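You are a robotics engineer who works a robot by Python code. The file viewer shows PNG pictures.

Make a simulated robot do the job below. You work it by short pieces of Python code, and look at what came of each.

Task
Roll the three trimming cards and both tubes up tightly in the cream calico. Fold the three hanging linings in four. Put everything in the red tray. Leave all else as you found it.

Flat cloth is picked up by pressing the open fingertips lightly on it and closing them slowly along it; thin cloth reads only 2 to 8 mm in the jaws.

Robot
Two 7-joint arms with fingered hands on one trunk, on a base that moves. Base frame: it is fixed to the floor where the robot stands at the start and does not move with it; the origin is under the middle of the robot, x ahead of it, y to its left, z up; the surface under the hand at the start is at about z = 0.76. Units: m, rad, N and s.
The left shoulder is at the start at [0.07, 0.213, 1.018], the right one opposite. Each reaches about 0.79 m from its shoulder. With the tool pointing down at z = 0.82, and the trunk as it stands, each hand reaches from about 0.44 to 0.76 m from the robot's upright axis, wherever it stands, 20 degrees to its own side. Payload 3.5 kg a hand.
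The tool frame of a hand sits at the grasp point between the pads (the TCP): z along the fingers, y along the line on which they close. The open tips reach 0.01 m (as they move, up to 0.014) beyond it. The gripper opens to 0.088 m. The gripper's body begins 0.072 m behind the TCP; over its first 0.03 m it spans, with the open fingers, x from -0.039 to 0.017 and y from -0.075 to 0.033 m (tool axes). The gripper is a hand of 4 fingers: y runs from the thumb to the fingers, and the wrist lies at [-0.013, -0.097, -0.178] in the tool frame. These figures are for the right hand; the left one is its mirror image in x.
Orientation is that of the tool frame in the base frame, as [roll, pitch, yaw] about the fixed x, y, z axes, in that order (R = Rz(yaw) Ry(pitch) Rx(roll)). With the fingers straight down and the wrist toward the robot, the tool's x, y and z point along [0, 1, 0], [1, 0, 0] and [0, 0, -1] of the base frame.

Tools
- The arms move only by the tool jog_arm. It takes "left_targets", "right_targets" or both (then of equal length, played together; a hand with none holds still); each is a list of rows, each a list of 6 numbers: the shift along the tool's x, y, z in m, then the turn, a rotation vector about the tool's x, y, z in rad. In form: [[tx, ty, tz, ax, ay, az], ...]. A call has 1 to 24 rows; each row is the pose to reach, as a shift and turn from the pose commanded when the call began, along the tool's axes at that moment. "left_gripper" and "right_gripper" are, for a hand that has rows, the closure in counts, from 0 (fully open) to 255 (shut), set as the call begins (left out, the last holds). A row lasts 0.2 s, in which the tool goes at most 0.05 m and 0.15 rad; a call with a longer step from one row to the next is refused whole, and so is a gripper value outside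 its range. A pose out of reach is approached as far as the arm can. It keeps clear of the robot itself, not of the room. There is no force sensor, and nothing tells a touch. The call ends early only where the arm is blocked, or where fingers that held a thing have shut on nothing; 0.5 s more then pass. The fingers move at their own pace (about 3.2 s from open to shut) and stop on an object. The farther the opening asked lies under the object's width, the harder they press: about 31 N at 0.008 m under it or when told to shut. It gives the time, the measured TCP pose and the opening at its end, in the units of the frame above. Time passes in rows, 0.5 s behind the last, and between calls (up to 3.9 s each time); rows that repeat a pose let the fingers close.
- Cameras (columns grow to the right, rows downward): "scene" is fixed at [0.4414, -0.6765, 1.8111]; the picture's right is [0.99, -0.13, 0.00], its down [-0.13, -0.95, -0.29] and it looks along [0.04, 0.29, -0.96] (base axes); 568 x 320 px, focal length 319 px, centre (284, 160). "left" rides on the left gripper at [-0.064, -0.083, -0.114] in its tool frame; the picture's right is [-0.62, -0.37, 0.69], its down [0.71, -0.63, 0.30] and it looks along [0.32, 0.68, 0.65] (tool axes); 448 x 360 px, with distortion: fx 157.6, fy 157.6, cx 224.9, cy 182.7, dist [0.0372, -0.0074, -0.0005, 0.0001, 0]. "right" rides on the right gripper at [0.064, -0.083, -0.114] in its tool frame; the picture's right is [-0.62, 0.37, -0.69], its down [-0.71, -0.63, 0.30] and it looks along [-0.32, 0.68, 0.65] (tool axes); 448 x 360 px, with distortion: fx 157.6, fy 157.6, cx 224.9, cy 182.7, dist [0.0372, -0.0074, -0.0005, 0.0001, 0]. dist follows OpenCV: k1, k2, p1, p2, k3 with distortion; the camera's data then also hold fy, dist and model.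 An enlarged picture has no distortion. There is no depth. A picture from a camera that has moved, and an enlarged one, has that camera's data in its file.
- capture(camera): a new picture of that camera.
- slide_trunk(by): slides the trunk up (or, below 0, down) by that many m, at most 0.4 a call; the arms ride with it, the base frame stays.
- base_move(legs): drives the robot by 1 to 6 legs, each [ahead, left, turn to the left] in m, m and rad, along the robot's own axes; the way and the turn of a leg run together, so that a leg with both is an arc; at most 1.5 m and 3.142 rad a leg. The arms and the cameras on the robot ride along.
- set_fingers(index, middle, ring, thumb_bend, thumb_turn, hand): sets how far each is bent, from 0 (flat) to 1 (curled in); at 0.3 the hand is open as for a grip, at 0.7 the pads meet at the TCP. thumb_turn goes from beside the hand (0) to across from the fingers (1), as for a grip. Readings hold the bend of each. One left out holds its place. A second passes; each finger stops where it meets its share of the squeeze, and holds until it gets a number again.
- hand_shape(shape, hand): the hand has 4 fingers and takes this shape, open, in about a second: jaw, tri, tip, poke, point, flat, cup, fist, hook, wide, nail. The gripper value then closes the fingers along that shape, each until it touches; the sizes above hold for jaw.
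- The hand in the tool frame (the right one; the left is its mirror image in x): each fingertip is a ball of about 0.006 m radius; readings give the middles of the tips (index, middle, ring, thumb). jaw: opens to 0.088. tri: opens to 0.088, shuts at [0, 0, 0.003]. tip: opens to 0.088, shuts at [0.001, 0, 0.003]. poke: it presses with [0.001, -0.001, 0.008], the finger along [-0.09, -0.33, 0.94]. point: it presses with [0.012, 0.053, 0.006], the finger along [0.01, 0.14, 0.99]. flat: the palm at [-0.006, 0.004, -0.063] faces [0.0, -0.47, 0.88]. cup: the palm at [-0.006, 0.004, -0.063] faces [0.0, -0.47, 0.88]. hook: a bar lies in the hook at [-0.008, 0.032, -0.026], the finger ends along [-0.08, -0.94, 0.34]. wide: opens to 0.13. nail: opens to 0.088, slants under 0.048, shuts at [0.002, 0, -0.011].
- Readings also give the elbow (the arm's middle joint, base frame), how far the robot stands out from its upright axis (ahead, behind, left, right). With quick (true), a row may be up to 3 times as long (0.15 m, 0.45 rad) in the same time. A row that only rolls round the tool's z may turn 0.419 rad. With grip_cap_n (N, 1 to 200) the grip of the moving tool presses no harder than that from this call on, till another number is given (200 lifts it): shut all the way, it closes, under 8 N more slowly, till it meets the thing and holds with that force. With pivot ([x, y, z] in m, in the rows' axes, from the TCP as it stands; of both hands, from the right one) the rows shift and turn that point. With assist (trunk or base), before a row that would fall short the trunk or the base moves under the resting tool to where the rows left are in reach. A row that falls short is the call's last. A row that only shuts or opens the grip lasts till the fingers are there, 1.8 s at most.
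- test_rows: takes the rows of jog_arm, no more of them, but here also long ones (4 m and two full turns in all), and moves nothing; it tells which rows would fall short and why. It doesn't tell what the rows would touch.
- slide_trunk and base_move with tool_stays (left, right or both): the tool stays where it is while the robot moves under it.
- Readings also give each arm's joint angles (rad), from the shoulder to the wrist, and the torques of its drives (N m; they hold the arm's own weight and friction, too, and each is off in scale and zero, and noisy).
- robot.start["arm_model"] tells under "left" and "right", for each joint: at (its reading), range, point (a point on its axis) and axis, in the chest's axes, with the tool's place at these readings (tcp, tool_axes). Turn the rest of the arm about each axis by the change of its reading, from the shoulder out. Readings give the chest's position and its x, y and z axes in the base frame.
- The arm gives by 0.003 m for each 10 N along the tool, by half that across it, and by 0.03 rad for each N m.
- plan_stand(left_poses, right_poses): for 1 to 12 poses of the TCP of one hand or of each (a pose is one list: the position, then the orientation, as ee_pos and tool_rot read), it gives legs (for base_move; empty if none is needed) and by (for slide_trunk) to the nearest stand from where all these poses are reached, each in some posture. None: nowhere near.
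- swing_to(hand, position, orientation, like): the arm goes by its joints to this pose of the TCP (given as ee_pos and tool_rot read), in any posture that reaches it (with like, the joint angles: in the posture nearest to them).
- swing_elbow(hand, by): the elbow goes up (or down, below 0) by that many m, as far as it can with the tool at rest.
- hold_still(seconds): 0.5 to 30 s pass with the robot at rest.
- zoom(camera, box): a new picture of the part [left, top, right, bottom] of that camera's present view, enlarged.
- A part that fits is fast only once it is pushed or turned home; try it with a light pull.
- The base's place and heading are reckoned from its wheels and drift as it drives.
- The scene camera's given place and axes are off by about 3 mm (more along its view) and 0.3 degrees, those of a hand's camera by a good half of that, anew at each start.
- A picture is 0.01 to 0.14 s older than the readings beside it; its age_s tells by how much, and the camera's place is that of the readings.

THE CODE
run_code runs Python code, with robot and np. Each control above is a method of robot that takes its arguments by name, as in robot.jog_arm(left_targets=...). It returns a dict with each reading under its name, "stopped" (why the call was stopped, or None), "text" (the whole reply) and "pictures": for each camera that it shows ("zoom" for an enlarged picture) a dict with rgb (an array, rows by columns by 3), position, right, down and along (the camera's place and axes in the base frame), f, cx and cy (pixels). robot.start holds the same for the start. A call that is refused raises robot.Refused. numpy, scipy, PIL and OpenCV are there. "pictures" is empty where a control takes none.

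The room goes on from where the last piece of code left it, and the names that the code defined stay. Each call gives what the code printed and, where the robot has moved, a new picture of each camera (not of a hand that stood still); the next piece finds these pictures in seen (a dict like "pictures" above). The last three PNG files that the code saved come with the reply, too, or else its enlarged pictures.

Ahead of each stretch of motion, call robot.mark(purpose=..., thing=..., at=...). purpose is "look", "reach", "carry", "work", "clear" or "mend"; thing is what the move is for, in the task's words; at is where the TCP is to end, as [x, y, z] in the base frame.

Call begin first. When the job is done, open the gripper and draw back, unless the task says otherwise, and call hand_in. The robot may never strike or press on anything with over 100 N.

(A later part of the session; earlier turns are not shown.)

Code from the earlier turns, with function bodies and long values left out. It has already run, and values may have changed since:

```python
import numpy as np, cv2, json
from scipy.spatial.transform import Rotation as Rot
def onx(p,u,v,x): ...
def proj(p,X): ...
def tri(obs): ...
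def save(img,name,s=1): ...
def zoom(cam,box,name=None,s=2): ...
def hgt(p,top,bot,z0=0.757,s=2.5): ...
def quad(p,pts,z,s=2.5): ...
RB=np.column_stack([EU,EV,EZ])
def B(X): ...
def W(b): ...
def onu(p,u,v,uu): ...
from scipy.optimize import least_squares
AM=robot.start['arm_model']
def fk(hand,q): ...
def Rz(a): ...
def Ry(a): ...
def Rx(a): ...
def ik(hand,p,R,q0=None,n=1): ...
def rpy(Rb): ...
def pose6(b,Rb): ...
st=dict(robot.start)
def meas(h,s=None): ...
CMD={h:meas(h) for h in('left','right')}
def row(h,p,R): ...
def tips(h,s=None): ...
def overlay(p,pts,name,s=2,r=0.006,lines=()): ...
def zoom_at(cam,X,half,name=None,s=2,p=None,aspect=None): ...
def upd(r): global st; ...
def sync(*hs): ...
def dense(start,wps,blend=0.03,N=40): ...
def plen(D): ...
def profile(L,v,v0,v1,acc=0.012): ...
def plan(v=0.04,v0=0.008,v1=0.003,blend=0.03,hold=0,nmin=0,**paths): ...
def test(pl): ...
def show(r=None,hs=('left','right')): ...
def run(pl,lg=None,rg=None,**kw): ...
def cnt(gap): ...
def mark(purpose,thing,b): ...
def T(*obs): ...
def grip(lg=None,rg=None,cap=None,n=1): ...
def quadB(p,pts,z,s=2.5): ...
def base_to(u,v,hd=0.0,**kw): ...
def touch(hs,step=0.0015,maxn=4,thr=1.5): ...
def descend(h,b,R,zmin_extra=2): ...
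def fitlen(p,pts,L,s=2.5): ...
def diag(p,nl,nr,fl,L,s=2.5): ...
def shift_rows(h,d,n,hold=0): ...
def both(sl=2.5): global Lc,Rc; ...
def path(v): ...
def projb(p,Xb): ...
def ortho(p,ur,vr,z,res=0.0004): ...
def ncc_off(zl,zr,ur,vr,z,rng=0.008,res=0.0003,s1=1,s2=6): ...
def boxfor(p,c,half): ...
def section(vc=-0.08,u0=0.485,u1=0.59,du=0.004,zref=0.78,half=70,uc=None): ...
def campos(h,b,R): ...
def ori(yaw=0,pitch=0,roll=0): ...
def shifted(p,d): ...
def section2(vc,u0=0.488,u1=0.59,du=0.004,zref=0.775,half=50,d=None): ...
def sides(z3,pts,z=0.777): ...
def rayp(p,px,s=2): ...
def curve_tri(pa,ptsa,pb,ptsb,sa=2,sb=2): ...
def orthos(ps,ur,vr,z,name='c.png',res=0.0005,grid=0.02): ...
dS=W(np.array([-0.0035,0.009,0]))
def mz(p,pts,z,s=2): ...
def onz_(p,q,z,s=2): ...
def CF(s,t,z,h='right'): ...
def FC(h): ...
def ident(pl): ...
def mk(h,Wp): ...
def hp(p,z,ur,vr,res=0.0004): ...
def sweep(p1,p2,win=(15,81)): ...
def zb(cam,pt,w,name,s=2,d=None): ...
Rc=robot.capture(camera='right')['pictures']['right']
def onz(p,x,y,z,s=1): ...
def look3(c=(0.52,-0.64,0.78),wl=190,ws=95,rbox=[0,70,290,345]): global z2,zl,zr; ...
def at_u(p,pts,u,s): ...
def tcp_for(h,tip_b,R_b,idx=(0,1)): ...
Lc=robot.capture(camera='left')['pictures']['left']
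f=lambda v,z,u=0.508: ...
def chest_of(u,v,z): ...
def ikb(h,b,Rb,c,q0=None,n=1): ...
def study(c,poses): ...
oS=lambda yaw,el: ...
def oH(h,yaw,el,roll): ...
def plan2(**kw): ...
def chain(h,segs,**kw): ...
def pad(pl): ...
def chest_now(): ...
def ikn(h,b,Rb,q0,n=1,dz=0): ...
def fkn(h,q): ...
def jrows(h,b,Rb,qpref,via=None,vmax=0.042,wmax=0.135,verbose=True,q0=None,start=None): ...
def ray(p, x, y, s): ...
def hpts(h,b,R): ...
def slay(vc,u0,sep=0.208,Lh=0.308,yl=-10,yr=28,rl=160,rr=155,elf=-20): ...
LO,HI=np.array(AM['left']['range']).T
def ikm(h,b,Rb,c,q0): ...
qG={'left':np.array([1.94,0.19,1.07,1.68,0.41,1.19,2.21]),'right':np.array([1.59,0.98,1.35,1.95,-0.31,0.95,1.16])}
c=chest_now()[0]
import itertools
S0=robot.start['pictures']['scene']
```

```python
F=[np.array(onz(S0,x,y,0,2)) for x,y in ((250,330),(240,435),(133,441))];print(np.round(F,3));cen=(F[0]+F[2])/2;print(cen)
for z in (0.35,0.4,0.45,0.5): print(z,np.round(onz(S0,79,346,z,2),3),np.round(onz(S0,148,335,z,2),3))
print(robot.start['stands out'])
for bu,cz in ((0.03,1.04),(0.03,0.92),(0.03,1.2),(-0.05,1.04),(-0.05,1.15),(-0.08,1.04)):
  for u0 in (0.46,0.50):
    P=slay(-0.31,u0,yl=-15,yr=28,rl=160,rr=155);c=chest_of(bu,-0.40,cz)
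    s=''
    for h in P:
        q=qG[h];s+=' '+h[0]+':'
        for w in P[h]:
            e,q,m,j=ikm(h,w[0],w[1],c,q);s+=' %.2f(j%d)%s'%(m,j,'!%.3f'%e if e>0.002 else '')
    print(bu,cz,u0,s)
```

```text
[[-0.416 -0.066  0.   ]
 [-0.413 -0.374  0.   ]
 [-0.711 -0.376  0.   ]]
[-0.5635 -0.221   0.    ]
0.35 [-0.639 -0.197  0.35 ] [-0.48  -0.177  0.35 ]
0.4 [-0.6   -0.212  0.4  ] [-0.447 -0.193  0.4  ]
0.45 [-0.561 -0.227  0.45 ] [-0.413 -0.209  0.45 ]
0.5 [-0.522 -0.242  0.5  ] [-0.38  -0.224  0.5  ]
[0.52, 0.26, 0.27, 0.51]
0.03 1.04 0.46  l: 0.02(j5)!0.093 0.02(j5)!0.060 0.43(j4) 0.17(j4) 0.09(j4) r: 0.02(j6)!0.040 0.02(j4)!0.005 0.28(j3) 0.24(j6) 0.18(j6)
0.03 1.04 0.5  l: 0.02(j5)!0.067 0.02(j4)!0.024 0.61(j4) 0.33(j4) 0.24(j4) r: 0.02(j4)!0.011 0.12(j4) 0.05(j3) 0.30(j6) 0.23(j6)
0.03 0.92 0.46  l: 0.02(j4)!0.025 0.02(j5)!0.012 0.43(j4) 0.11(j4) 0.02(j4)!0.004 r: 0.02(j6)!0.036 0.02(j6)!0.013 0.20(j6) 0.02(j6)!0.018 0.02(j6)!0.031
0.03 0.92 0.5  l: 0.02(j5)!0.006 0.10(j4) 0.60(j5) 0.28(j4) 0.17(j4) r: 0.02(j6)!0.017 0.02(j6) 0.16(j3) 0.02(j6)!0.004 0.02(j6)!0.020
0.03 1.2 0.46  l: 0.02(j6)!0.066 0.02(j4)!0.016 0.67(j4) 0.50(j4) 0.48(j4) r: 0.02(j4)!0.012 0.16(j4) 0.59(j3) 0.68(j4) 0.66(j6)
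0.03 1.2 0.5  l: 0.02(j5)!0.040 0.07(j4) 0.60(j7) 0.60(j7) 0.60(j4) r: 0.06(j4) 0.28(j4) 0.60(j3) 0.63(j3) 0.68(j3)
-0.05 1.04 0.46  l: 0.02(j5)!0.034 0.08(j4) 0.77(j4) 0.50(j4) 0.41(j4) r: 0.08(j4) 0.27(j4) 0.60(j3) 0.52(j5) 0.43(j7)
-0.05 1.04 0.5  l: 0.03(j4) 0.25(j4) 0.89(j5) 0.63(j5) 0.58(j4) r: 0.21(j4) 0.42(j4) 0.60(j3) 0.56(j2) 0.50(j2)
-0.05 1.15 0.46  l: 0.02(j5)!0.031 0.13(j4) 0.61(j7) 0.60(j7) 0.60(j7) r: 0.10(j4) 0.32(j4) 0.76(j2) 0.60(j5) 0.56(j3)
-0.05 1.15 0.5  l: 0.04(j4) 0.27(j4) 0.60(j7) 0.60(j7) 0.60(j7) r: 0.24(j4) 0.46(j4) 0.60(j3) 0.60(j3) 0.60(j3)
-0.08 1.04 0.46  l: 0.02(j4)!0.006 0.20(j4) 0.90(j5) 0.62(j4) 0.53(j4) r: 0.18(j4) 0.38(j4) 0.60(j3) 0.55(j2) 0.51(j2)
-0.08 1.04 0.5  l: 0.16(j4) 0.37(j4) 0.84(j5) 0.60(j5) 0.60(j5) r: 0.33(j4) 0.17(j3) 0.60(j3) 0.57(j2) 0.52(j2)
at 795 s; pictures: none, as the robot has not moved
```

```python
def offs(P,d): return {h:[(np.array(w[0])+d,)+tuple(w[1:]) for w in P[h]] for h in P}
for bv,vc in ((-0.38,-0.31),(-0.34,-0.31)):
  d=np.array([0.03+0.08,-0.47-bv,0])
  for (yl,yr,rl,rr) in ((-15,22,160,158),(-20,15,160,160)):
    P=offs(slay(vc,0.505,yl=yl,yr=yr,rl=rl,rr=rr),d)
    p2=plan(v=0.04,**P);print(bv,yl,yr,end=' ');test(p2)
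    P2={h:[((0.56,P[h][0][0][1]*0.3+0.7*B(CMD[h][0])[1],1.27),oH(h,yl if h=='left' else yr,38,160))]+P[h] for h in P}
    p2=plan(v=0.04,**P2);print('   via',end=' ');test(p2)
```

```text
-0.38 -15 22 25 rows: left hand would fall short: row 13, 14, 15, 16, 17, 18, 19, 20, 21, 22 (row 13: joint 3, 5 at its end (1 is at the shoulder); short by 0.055 m and 0.07 rad; another posture of the arm reaches the last pose; with assist the robot looks for a place from which the rows are in reach)
   via 25 rows: left hand would fall short: row 13, 14, 15, 16, 17, 18, 19, 20, 21, 22 (row 13: joint 3, 5 at its end (1 is at the shoulder); short by 0.05 m and 0.07 rad; another posture of the arm reaches the last pose; with assist the robot looks for a place from which the rows are in reach)
-0.38 -20 15 25 rows: left hand would fall short: row 12, 13, 14, 15, 16, 17, 18, 19, 20, 21, 22, 23, 24 (row 12: joint 3, 5 at its end (1 is at the shoulder); short by 0.012 m and 0.0 rad; another posture of the arm reaches the last pose; with assist the robot looks for a place from which the rows are in reach) | right hand would fall short: row 8, 9, 10, 11, 12 (row 8: joint 5, 7 at its end (1 is at the shoulder); short by 0.011 m and 0.0 rad; another posture of the arm reaches the last pose; with assist the robot looks for a place from which the rows are in reach)
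   via 25 rows: left hand would fall short: row 12, 13, 14, 15, 16, 17, 18, 19, 20, 21, 22, 23, 24 (row 12: joint 3, 5 at its end (1 is at the shoulder); short by 0.011 m and 0.017 rad; another posture of the arm reaches the last pose; with assist the robot looks for a place from which the rows are in reach) | right hand would fall short: row 10, 11, 12 (row 10: joint 5, 7 at its end (1 is at the shoulder); short by 0.038 m and 0.035 rad; another posture of the arm reaches the last pose; with assist the robot looks for a place from which the rows are in reach)
-0.34 -15 22 24 rows: left hand would fall short: row 13, 14, 15, 16, 17, 18, 19, 20, 21 (row 13: joint 3 at its end (1 is at the shoulder); short by 0.014 m and 0.017 rad; another posture of the arm reaches the last pose; with assist the robot looks for a place from which the rows are in reach)
   via 24 rows: left hand would fall short: row 13, 14, 15, 16, 17, 18, 19, 20, 21 (row 13: joint 3 at its end (1 is at the shoulder); short by 0.01 m and 0.017 rad; another posture of the arm reaches the last pose; with assist the robot looks for a place from which the rows are in reach)
-0.34 -20 15 24 rows: left hand would fall short: row 12, 13, 14, 15, 16, 17, 18, 19, 20, 21, 22 (row 12: joint 3, 5 at its end (1 is at the shoulder); short by 0.016 m and 0.017 rad; another posture of the arm reaches the last pose; with assist the robot looks for a place from which the rows are in reach) | right hand would fall short: row 9, 10 (row 9: joint 5, 7 at its end (1 is at the shoulder); short by 0.03 m and 0.017 rad; another posture of the arm reaches the last pose; with assist the robot looks for a place from which the rows are in reach)
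   via 24 rows: left hand would fall short: row 12, 13, 14, 15, 16, 17, 18, 19, 20, 21, 22 (row 12: joint 3, 5 at its end (1 is at the shoulder); short by 0.012 m and 0.017 rad; another posture of the arm reaches the last pose; with assist the robot looks for a place from which the rows are in reach) | right hand would fall short: row 10 (row 10: joint 5, 7 at its end (1 is at the shoulder); short by 0.021 m and 0.017 rad; another posture of the arm reaches the last pose; with assist the robot looks for a place from which the rows are in reach)
at 795 s; pictures: scene
```

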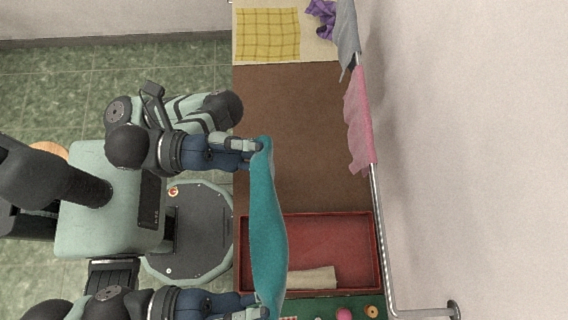

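```python
mark('carry','teal lining',(0.47,-0.414,1.095))
r=base_to(-0.08,-0.35)
P=slay(-0.31,0.505,yl=-15,yr=22,rl=160,rr=158)
P1={h:[(np.array(P[h][0][0])+[0,0,0.008],P[h][0][1])] for h in P}
pl=plan(v=0.03,v0=0.006,v1=0.003,**P1);r=test(pl)
if 'every row' in r['text']: r=run(pl)
print(st['left_elbow'],st['right_elbow'])
```

```text
base [-0.0768 -0.3476  0.    ] 0.029858741388002753
left B [ 0.3654 -0.3657  1.4047] err mm [0. 0. 0.] rot [0. 0. 0.] gap 0.0 q [ 1.91 -0.07  2.35  1.71 -0.73  1.96 -0.15]
right B [ 0.3648 -0.5762  1.4041] err mm [0. 0. 0.] rot [0. 0. 0.] gap 0.0 q [2.86 0.83 1.57 1.89 1.4  0.29 2.34]
t 797.1 chest [-0.1055, -0.3433, 1.0397] stopped None
15 rows: every row is in reach
left B [ 0.4694 -0.2066  1.0951] err mm [-0.6 -0.6  0.1] rot [-0.2 -0.1  0.3] gap 0.0 q [ 1.08  0.6   2.14  2.31 -0.96  1.62 -0.18]
right B [ 0.4696 -0.4144  1.0952] err mm [-0.4 -0.4  0.2] rot [ 0.1 -0.  -0.1] gap 0.0 q [2.39 0.38 1.15 2.22 1.2  0.85 2.93]
t 801.1 chest [-0.1049, -0.3418, 1.04] stopped None
[0.2249, -0.0101, 0.9308] [0.138, -0.6621, 1.2399]
at 801 s; pictures: scene, right, left
```

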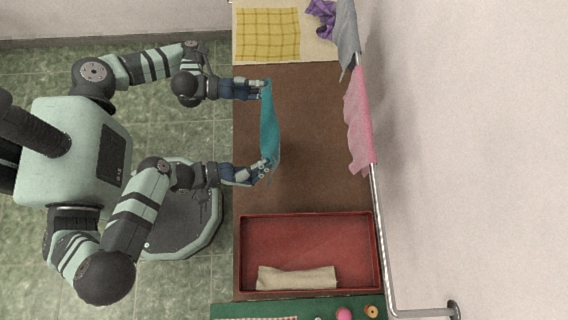

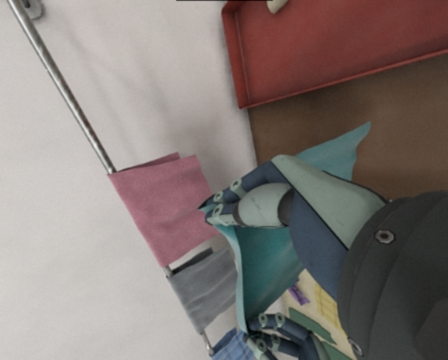

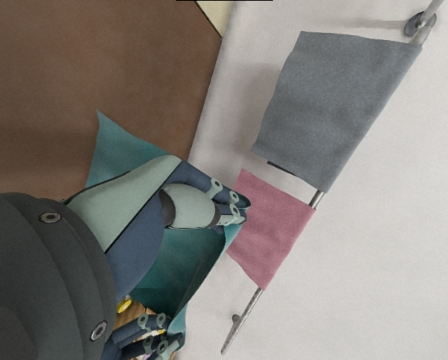

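```python
both()
Sz=zoom('scene',[215,55,375,215],'c.png',2)
for (yl,yr,rl,rr) in ((-15,22,160,158),(-5,28,160,158),(5,22,165,150),(0,30,175,150),(-10,30,145,160)):
    P=slay(-0.31,0.505,yl=yl,yr=yr,rl=rl,rr=rr);P={h:P[h][1:] for h in P}
    p2=plan(v=0.03,**P);print(yl,yr,rl,rr,end=' ');test(p2)
```

```text
-15 22 160 158 18 rows: left hand would fall short: row 4, 5, 6, 7, 8, 9, 10, 11, 12, 13, 14, 15 (row 4: joint 3 at its end (1 is at the shoulder); short by 0.008 m and 0.017 rad; another posture of the arm reaches the last pose; with assist the robot looks for a place from which the rows are in reach)
-5 28 160 158 18 rows: left hand would fall short: row 15, 16, 17, 18 (row 15: joint 3, 5 at its end (1 is at the shoulder); short by 0.018 m and 0.035 rad; another posture of the arm reaches the last pose; with assist the robot looks for a place from which the rows are in reach)
5 22 165 150 18 rows: every row is in reach
0 30 175 150 18 rows: left hand would fall short: row 8, 9, 10, 11, 12, 13, 14 (row 8: joint 3 at its end (1 is at the shoulder); short by 0.029 m and 0.052 rad; another posture of the arm reaches the last pose; with assist the robot looks for a place from which the rows are in reach)
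-10 30 145 160 18 rows: every row is in reach
at 801 s; pictures: scene, a.png, b.png, c.png
```

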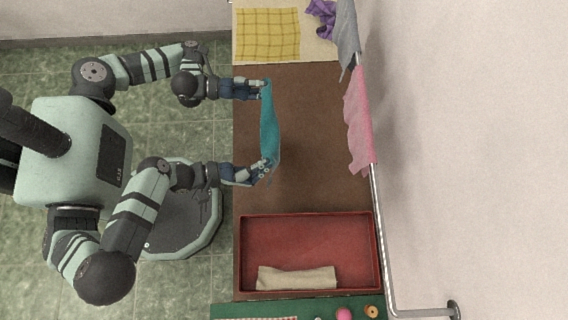

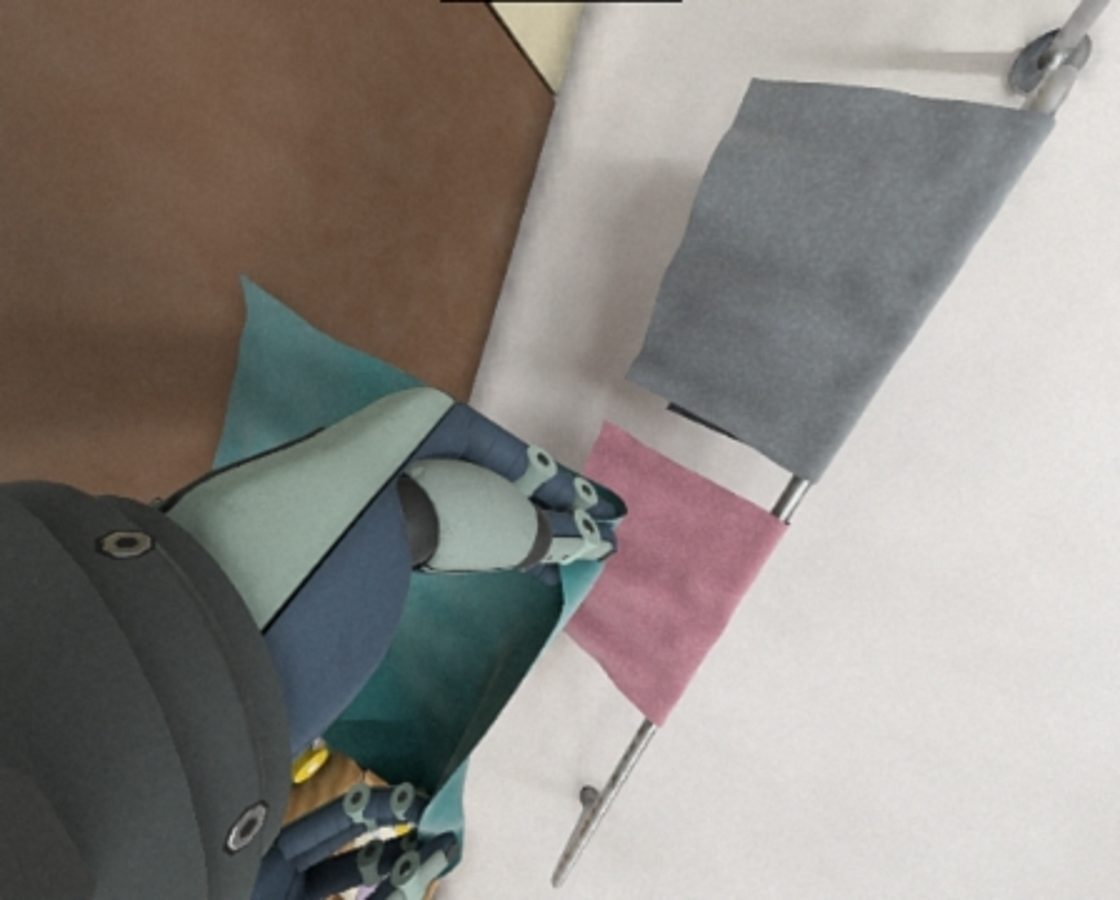

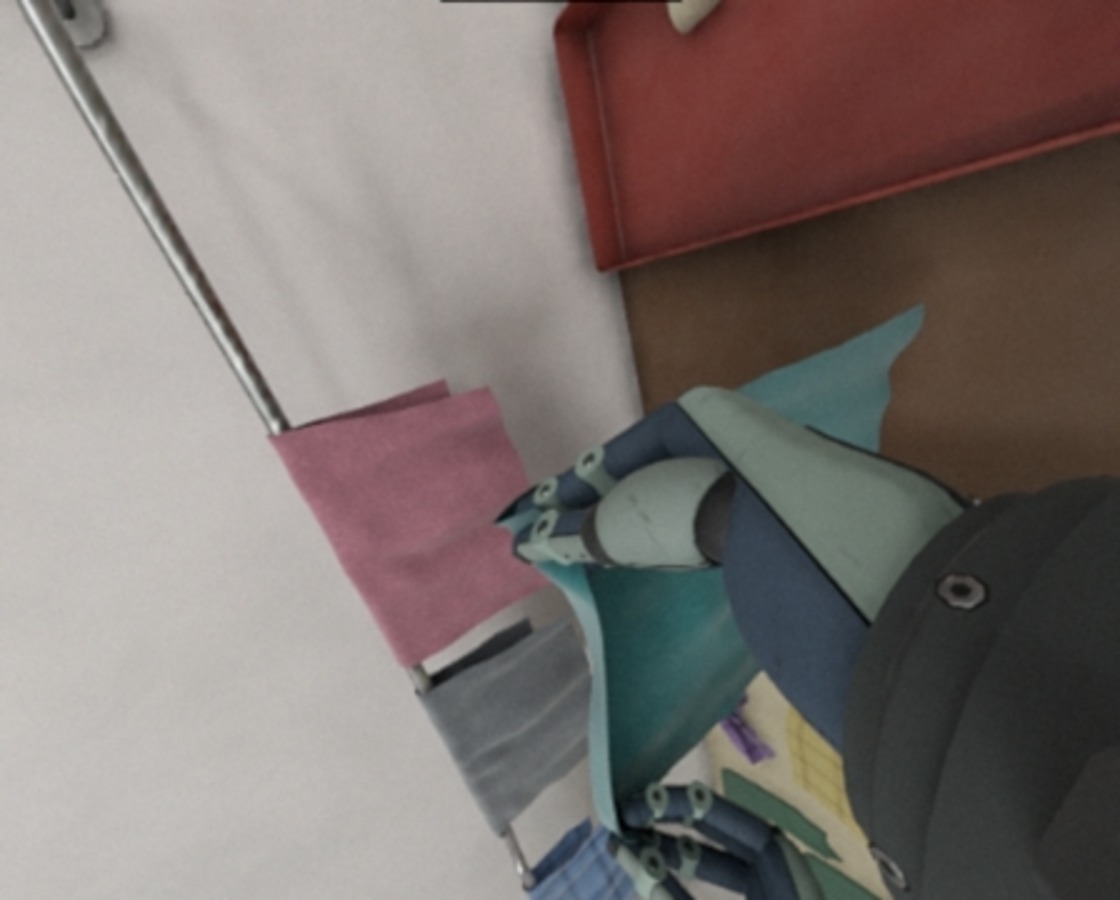

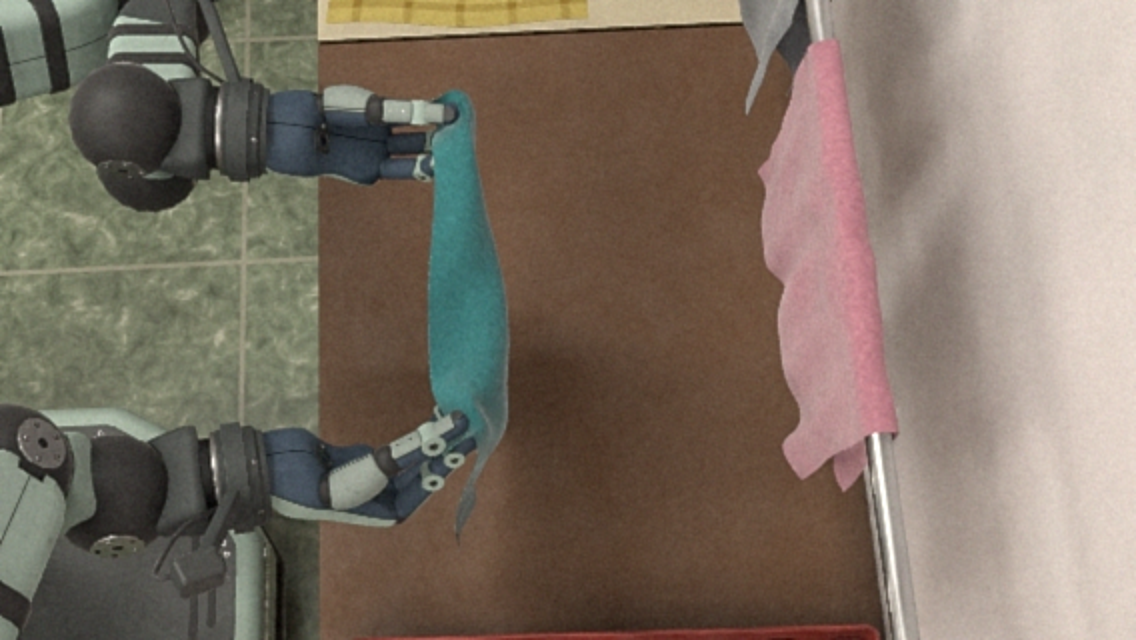

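```python
print(T((shifted(Sz,dS),458,542,2),(Rc,922,304,2.5)),T((Sz,458,542,2),(Rc,922,304,2.5)))
c,d=ray(Lc,243,276,2.5)
for z in (0.76,0.78,0.80): print('L',(c+d*(z-c[2])/d[2]).round(3))
for (yl,yr,rl,rr) in ((5,22,165,150),(5,22,165,160),(3,15,160,160),(0,20,155,160),(0,20,158,165),(8,15,165,165)):
    P=slay(-0.31,0.505,yl=yl,yr=yr,rl=rl,rr=rr);P={h:P[h][1:] for h in P}
    p2=plan(v=0.03,**P);print(yl,yr,rl,rr,end=' ');test(p2)
    print('  min z',[hpts(h,P[h][-1][0],RB@P[h][-1][1])[:,2].min().round(4) for h in P],'min v',hpts('right',P['right'][-1][0],RB@P['right'][-1][1])[:,1].min().round(3))
print(RB.round(3))
```

```text
Traceback (most recent call last):
  File "code350", line 1, in <module>
    print(T((shifted(Sz,dS),458,542,2),(Rc,922,304,2.5)),T((Sz,458,542,2),(Rc,922,304,2.5)))
          ~^^^^^^^^^^^^^^^^^^^^^^^^^^^^^^^^^^^^^^^^^^^^^
  File "code16", line 3, in T
    X,e=tri([(p,u/s,v/s) for p,u,v,s in obs]); return B(X),np.round(e,4)
        ~~~^^^^^^^^^^^^^^^^^^^^^^^^^^^^^^^^^^
  File "code2", line 27, in tri
    o,d=ray(p,u,v);M=np.eye(3)-np.outer(d,d);A+=M;b+=M@o;R.append((M,o))
        ~~~^^^^^^^
TypeError: ray() missing 1 required positional argument: 's'
at 801 s; pictures: none, as the robot has not moved
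```

```python
import cv2
def ray(p,u,v):
    if 'dist' in p and p['dist'] is not None:
        K=np.array([[p['f'],0,p['cx']],[0,p.get('fy',p['f']),p['cy']],[0,0,1.]])
        a,b=cv2.undistortPoints(np.array([[[u,v]]],float),K,np.array(p['dist'],float))[0,0]
    else: a,b=(u-p['cx'])/p['f'],(v-p['cy'])/p['f']
    d=a*np.array(p['right'])+b*np.array(p['down'])+np.array(p['along'])
    return np.array(p['position'],float),d/np.linalg.norm(d)
print(T((shifted(Sz,dS),458,542,2),(Rc,922,304,2.5)),T((Sz,458,542,2),(Rc,922,304,2.5)))
for z in (0.76,0.78,0.80): print('L',np.round(onz(Lc,243,276,z,2.5),3))
for (yl,yr,rl,rr) in ((5,22,165,150),(5,22,165,160),(3,15,160,160),(0,20,155,160),(0,20,158,165),(8,15,165,165)):
    P=slay(-0.31,0.505,yl=yl,yr=yr,rl=rl,rr=rr);P={h:P[h][1:] for h in P}
    p2=plan(v=0.03,**P);print(yl,yr,rl,rr,end=' ');test(p2)
    print('  min z',[hpts(h,P[h][-1][0],RB@P[h][-1][1])[:,2].min().round(4) for h in P],'min v',hpts('right',P['right'][-1][0],RB@P['right'][-1][1])[:,1].min().round(3))
print(RB.round(3))
```

```text
(array([ 0.452 , -0.4236,  0.8262]), array([0.0016, 0.0016])) (array([ 0.455 , -0.4261,  0.8171]), array([0.0028, 0.0028]))
L [ 0.49  -0.189  0.76 ]
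L [ 0.482 -0.186  0.78 ]
L [ 0.473 -0.184  0.8  ]
5 22 165 150 18 rows: every row is in reach
  min z [np.float64(0.7704), np.float64(0.7652)] min v -0.478
5 22 165 160 18 rows: every row is in reach
  min z [np.float64(0.7704), np.float64(0.7684)] min v -0.477
3 15 160 160 18 rows: every row is in reach
  min z [np.float64(0.7684), np.float64(0.7684)] min v -0.466
0 20 155 160 18 rows: every row is in reach
  min z [np.float64(0.7667), np.float64(0.7684)] min v -0.474
0 20 158 165 18 rows: every row is in reach
  min z [np.float64(0.7677), np.float64(0.7704)] min v -0.473
8 15 165 165 19 rows: every row is in reach
  min z [np.float64(0.7704), np.float64(0.7704)] min v -0.465
[[ 0.996  0.085  0.   ]
 [-0.085  0.996  0.   ]
 [ 0.     0.     1.   ]]
at 801 s; pictures: scene
```

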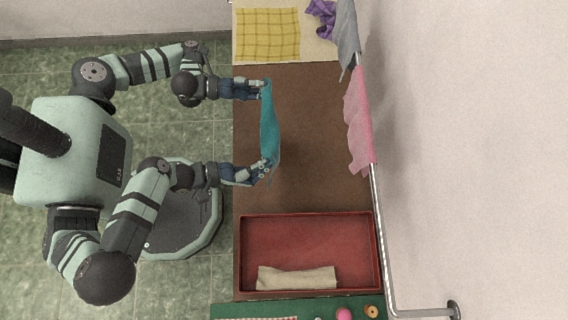

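```python
YL,YR,ROL,ROR=5,20,163,162
def two(vc,pts,sep=0.208):
    return {h:[((p[0],vc+s*sep/2,p[1]),oH(h,y,p[2],ro))+tuple(p[3:]) for p in pts] for h,s,y,ro in (('left',1,YL,ROL),('right',-1,YR,ROR))}
P=two(-0.31,[(0.487,1.058,22),(0.525,1.025,18),(0.662,0.885,0)])
Pall=two(-0.31,[(0.487,1.058,22),(0.525,1.025,18),(0.662,0.885,0,0.005),(0.57,0.82,-15),(0.53,0.79,-20)])
r=test(plan(v=0.03,**Pall));assert 'every row' in r['text']
pl=plan(v=0.024,v0=0.005,v1=0.003,**P)
mark('work','teal lining',P['right'][-1][0])
r=run(pl)
both()
Sz=zoom('scene',[215,75,395,215],'c.png',2)
```

```text
19 rows: every row is in reach
left B [ 0.6619 -0.2083  0.8844] err mm [-0.1 -2.3 -0.6] rot [ 0.1  0.1 -0.2] gap 0.0 q [ 0.94  0.09  2.43  1.21 -0.44  1.29  0.1 ]
right B [ 0.6615 -0.4143  0.8855] err mm [-0.5 -0.3  0.5] rot [ 0.1 -0.2 -0.1] gap 0.0 q [1.87 0.19 0.93 1.25 0.56 0.37 2.16]
t 805.1 chest [-0.1035, -0.3421, 1.0398] stopped None
at 805 s; pictures: scene, right, left, a.png, b.png, c.png
```

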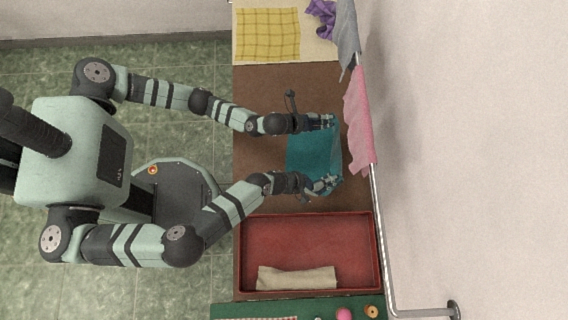

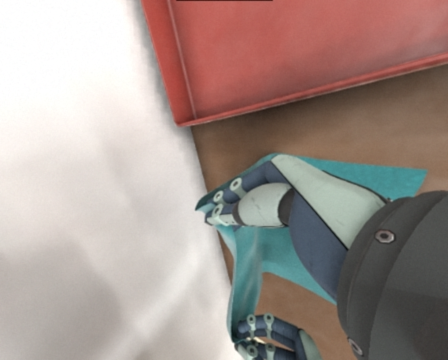

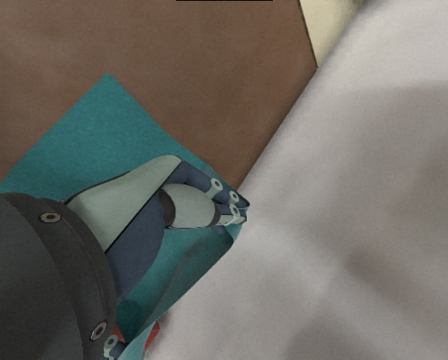

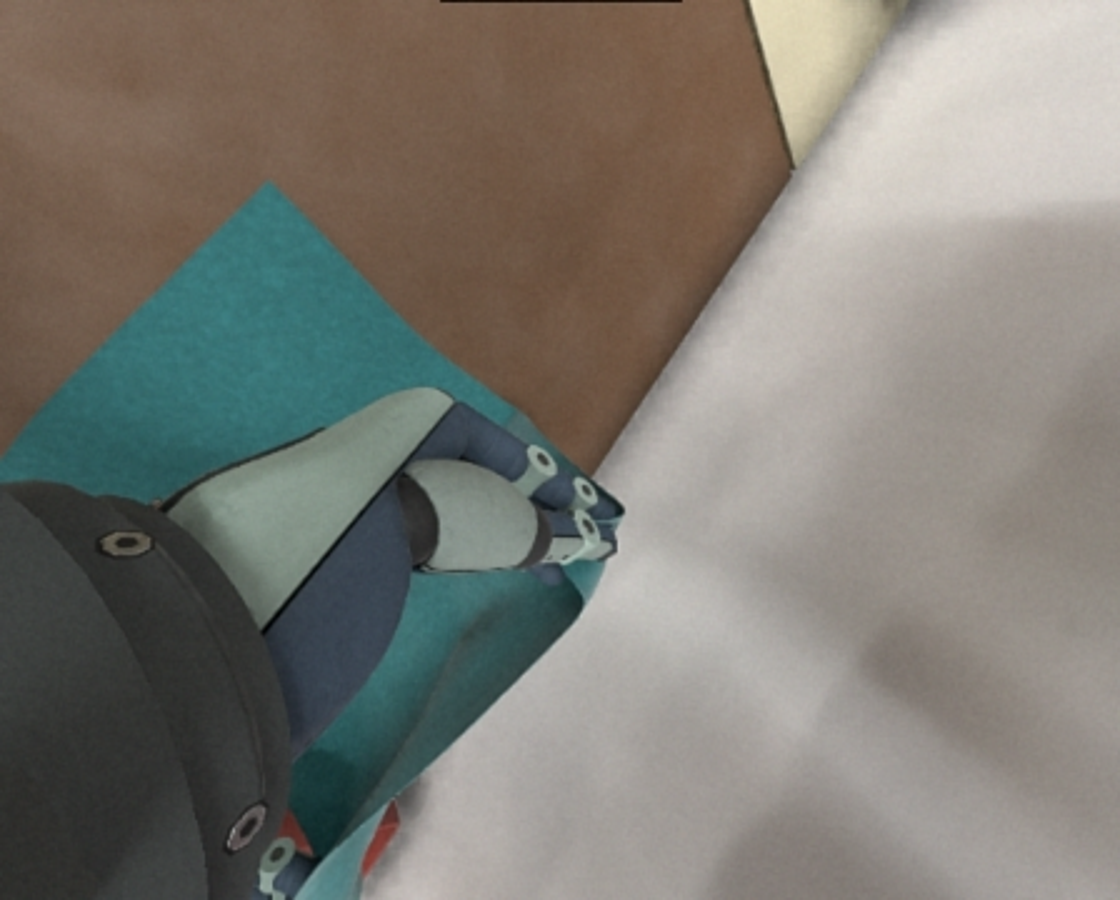

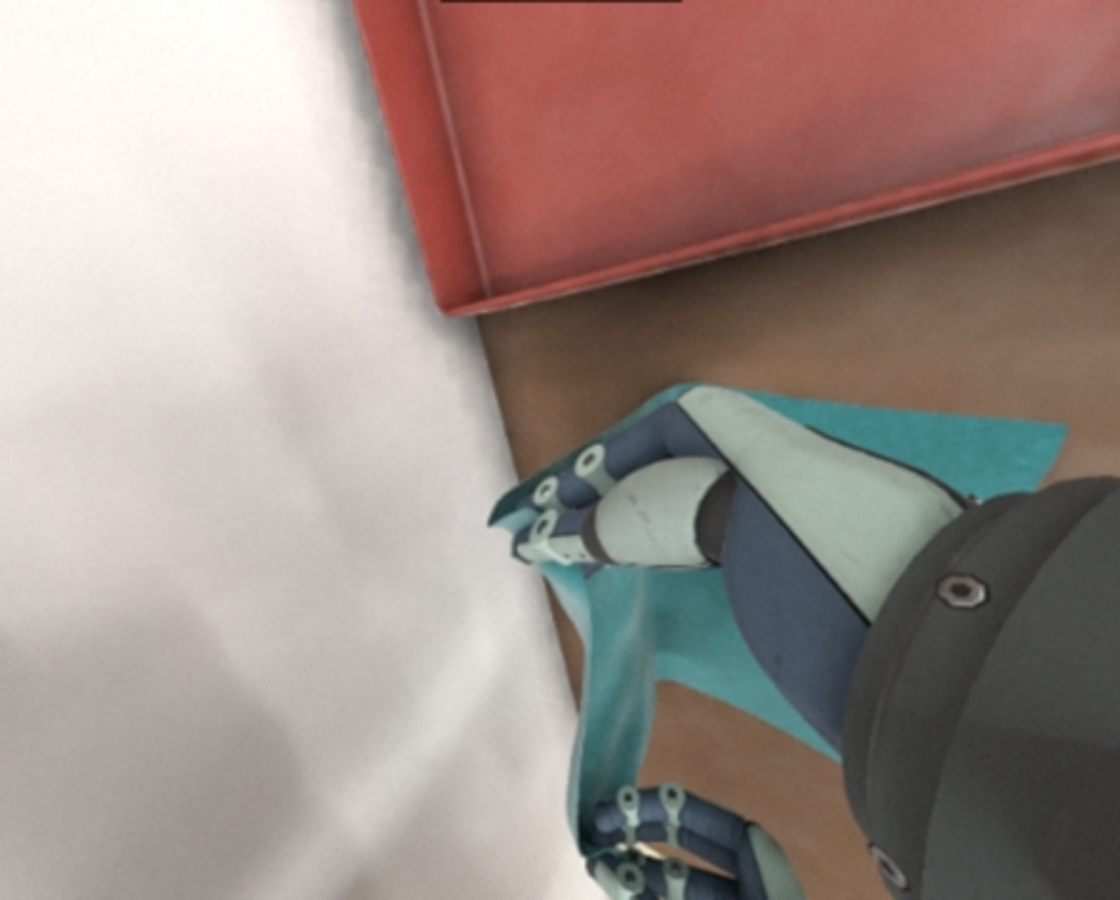

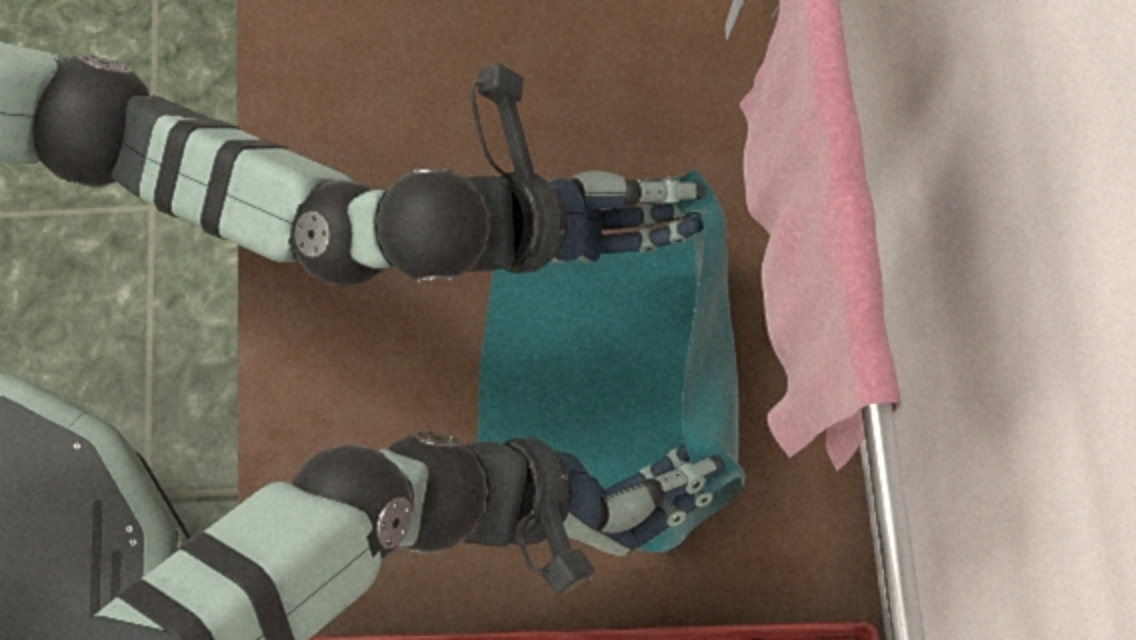

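```python
def onzd(p,x,y,z,s=1):
    o,d=ray(p,x/s,y/s);return B(o+d*(z-o[2])/d[2]).round(4)
print('L corner',onzd(Lc,269,181,0.761,2.5),'edge',onzd(Lc,420,338,0.761,2.5),'hem',onzd(Lc,100,355,0.761,2.5),onzd(Lc,10,447,0.761,2.5))
print('R corner',onzd(Rc,1068,426,0.761,2.5),'edge',onzd(Rc,800,397,0.761,2.5),'hem',onzd(Rc,1042,483,0.761,2.5),'left edge',onzd(Rc,700,688,0.761,2.5),onzd(Rc,830,752,0.761,2.5))
for xy in ((494,272),(484,340),(479,420),(640,548)): print(onzd(shifted(Sz,dS),*xy,0.761,2))
print('elbows',B(st['left_elbow']).round(3),B(st['right_elbow']).round(3))
print(fkn('left',np.array(st['left_joint angles']))[2].round(3))
Zl=zb('left',B(CMD['left'][0]),90,'a.png');Zr=zb('right',B(CMD['right'][0]),90,'b.png')
```

```text
L corner [ 0.5341 -0.1602  0.761 ] edge [ 0.6109 -0.1794  0.761 ] hem [ 0.5185 -0.2505  0.761 ] [ 0.511  -0.2953  0.761 ]
R corner [ 0.501  -0.4074  0.761 ] edge [ 0.5856 -0.4258  0.761 ] hem [ 0.5047 -0.3834  0.761 ] left edge [ 0.658  -0.1975  0.761 ] [ 0.5756 -0.1818  0.761 ]
[ 0.5307 -0.2111  0.761 ]
[ 0.5202 -0.2661  0.761 ]
[ 0.5134 -0.3291  0.761 ]
[ 0.6258 -0.4314  0.761 ]
elbows [ 0.244 -0.13   0.884] [ 0.279 -0.595  1.109]
[[-0.006 -0.203  1.04 ]
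 [-0.006 -0.135  1.04 ]
 [ 0.065 -0.128  0.988]
 [ 0.245 -0.129  0.883]
 [ 0.427 -0.248  0.936]
 [ 0.486 -0.262  0.975]
 [ 0.529 -0.249  0.944]]
at 805 s; pictures: a.png, b.png
```

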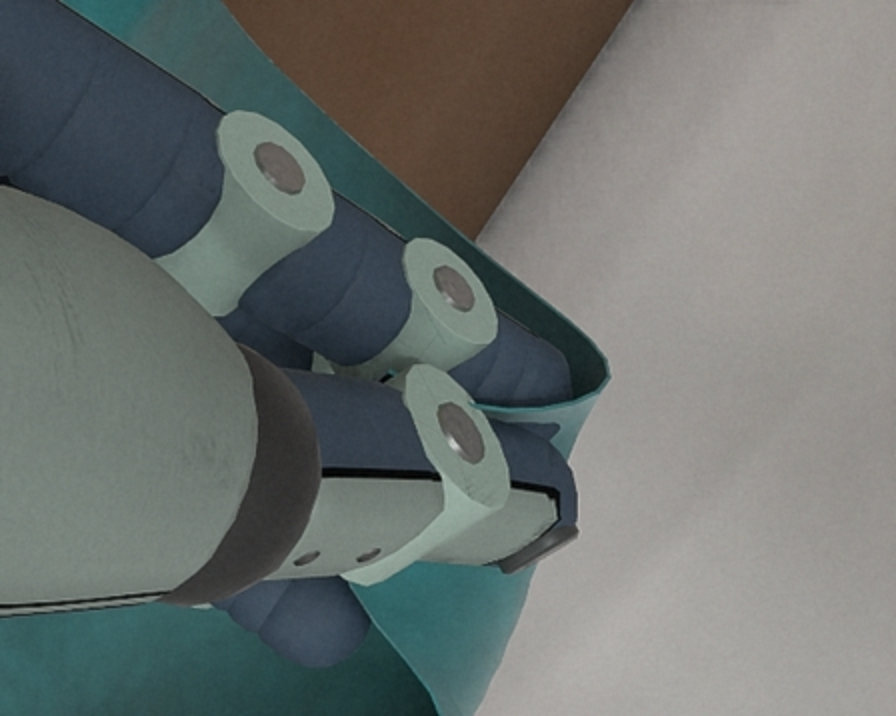

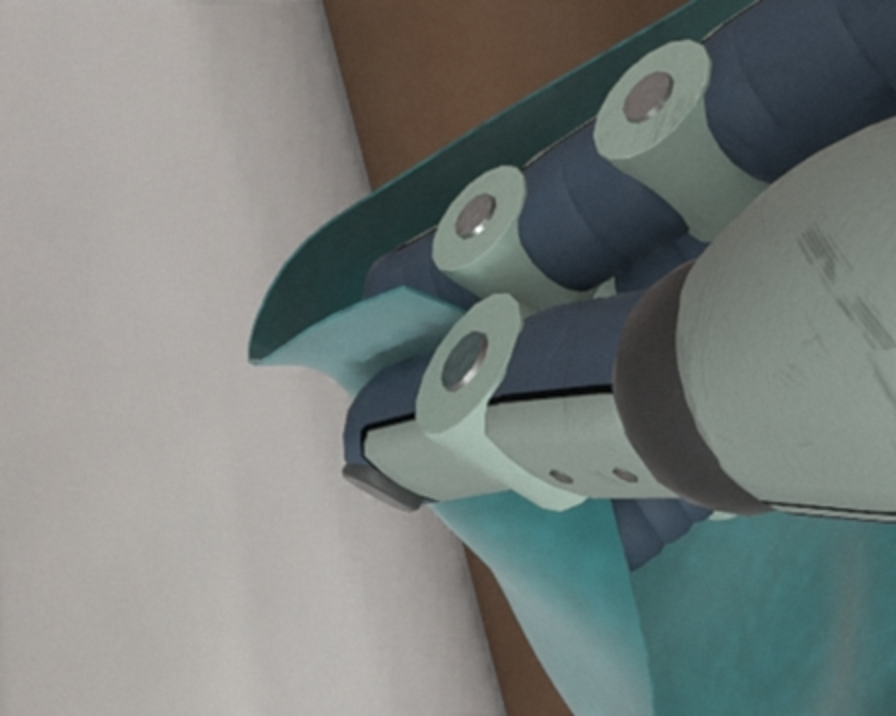

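```python
EL=np.array([0.552,-0.181,0.790]);ER=np.array([0.521,-0.390,0.790])
def back(EL,ER,yl,yr,elf=-20):
    out={}
    for h,E,y,ro in (('left',EL,yl,ROL),('right',ER,yr,ROR)):
        p=B(CMD[h][0]);m=p*0.4+E*0.6;m[2]=0.822
        out[h]=[(m,oH(h,y,-13,ro)),(E,oH(h,y,elf,ro))]
    return out
for yl,yr in ((-2,14),(2,16),(5,20)):
    pl=plan(v=0.018,v0=0.005,v1=0.003,**back(EL,ER,yl,yr));r=test(pl)
    if 'every row' in r['text']: break
print(yl,yr)
assert 'every row' in r['text']
mark('work','teal lining',ER)
r=run(pl)
both()
Sz=zoom('scene',[215,95,375,215],'c.png',2)
```

```text
11 rows: every row is in reach
-2 14
left B [ 0.5518 -0.1812  0.7903] err mm [-0.2 -0.2  0.3] rot [-0.1 -0.  -0. ] gap 0.0 q [ 0.64  0.19  2.5   1.61 -0.76  1.64 -0.4 ]
right B [ 0.5206 -0.39    0.7909] err mm [-0.4  0.   0.9] rot [-0.  -0.1  0.1] gap 0.0 q [1.83 0.11 1.04 1.58 1.05 0.38 2.6 ]
t 808.5 chest [-0.104, -0.3416, 1.0402] stopped None
at 809 s; pictures: scene, right, left, a.png, b.png, c.png
```

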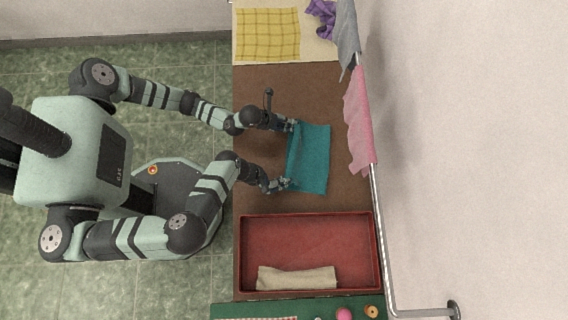

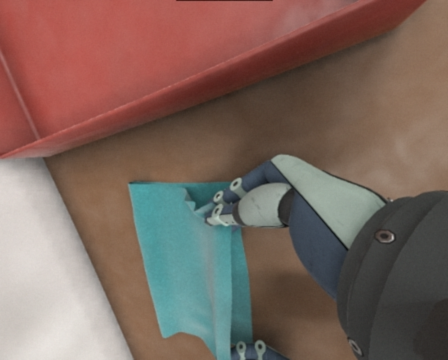

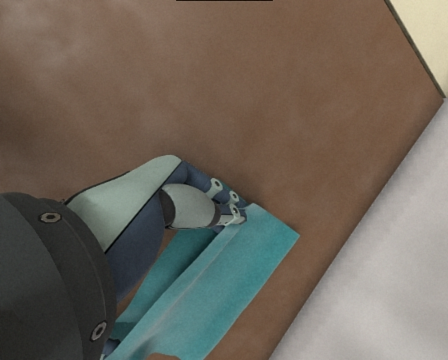

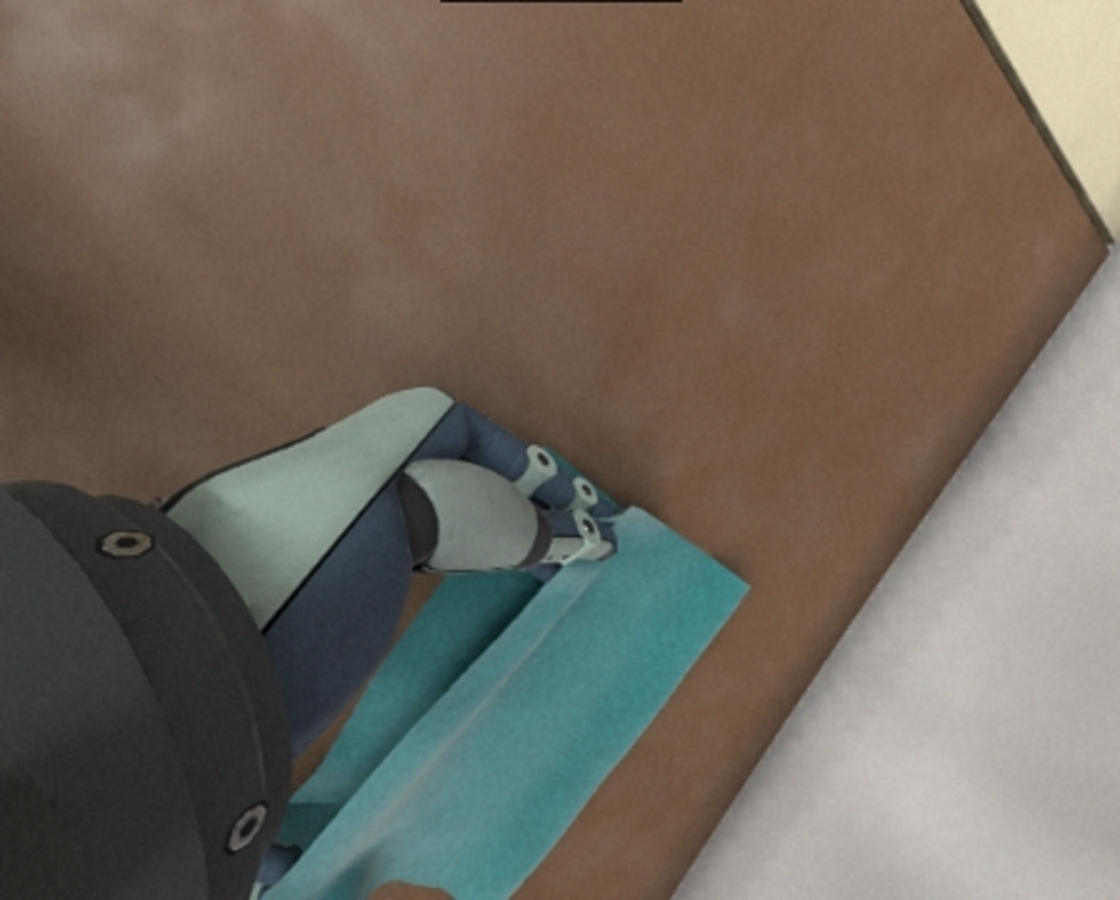

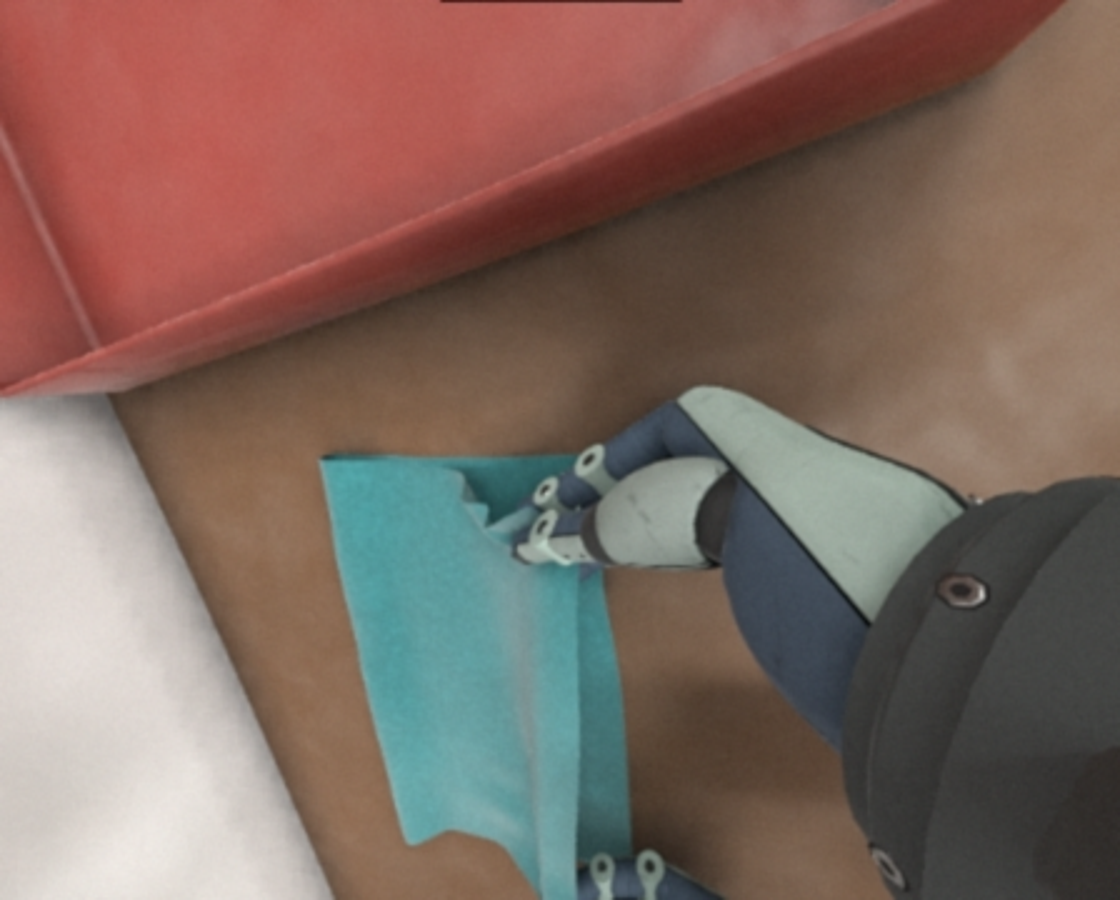

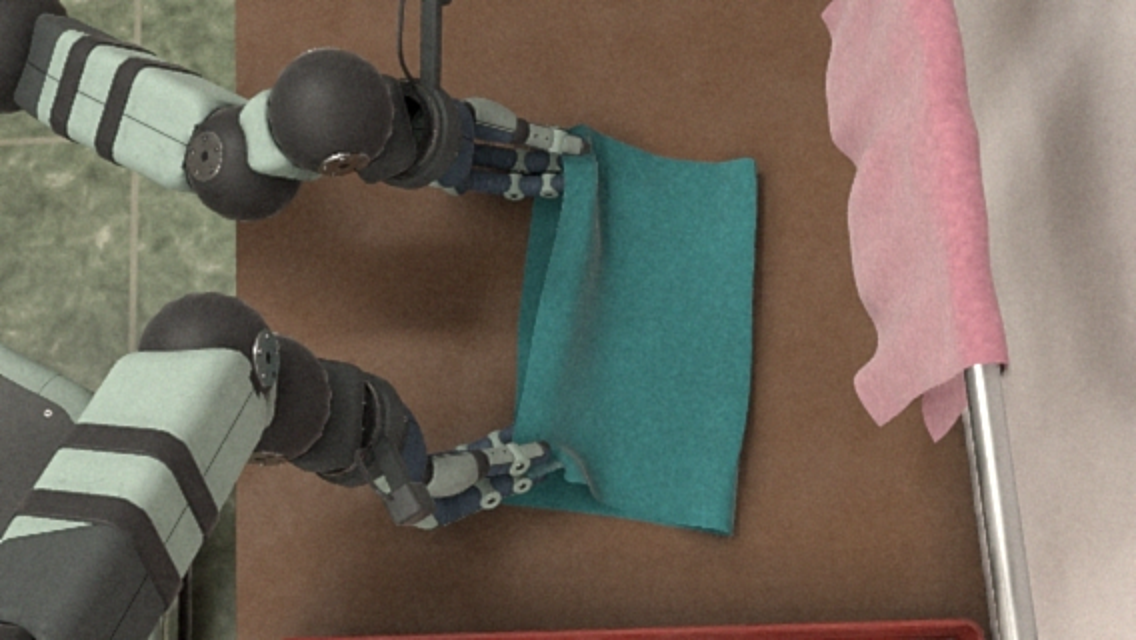

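```python
mark('clear','teal lining',(0.46,-0.395,0.83))
pL,RLc=B(CMD['left'][0]),RB.T@CMD['left'][1];pR,RRc=B(CMD['right'][0]),RB.T@CMD['right'][1]
pl=plan(v=0.016,v0=0.004,v1=0.004,blend=0.015,left=[(pL+[-0.028,0.003,0.002],RLc),(pL+[-0.06,0.008,0.035],RLc)],right=[(pR+[-0.028,0.0,0.002],RRc),(pR+[-0.06,-0.004,0.035],RRc)])
pl={h:[CMD[h]]*3+pl[h] for h in pl}
r=test(pl)
if 'every row' in r['text']:
    r=run(pl,lg=cnt(0.016),rg=cnt(0.016))
    both();Sz=zoom('scene',[235,105,355,205],'c.png',2)
```

```text
9 rows: every row is in reach
left B [ 0.4923 -0.1729  0.8248] err mm [ 0.3  0.1 -0.2] rot [-0.  -0.   0.1] gap 0.0162 q [ 0.67  0.41  2.33  1.94 -0.8   1.88 -0.23]
right B [ 0.4612 -0.3942  0.8253] err mm [ 0.2 -0.2  0.3] rot [ 0.2 -0.1  0.2] gap 0.016 q [1.94 0.15 1.11 1.89 1.21 0.39 2.85]
t 811.7 chest [-0.1041, -0.3416, 1.0402] stopped None
at 812 s; pictures: scene, right, left, a.png, b.png, c.png
```

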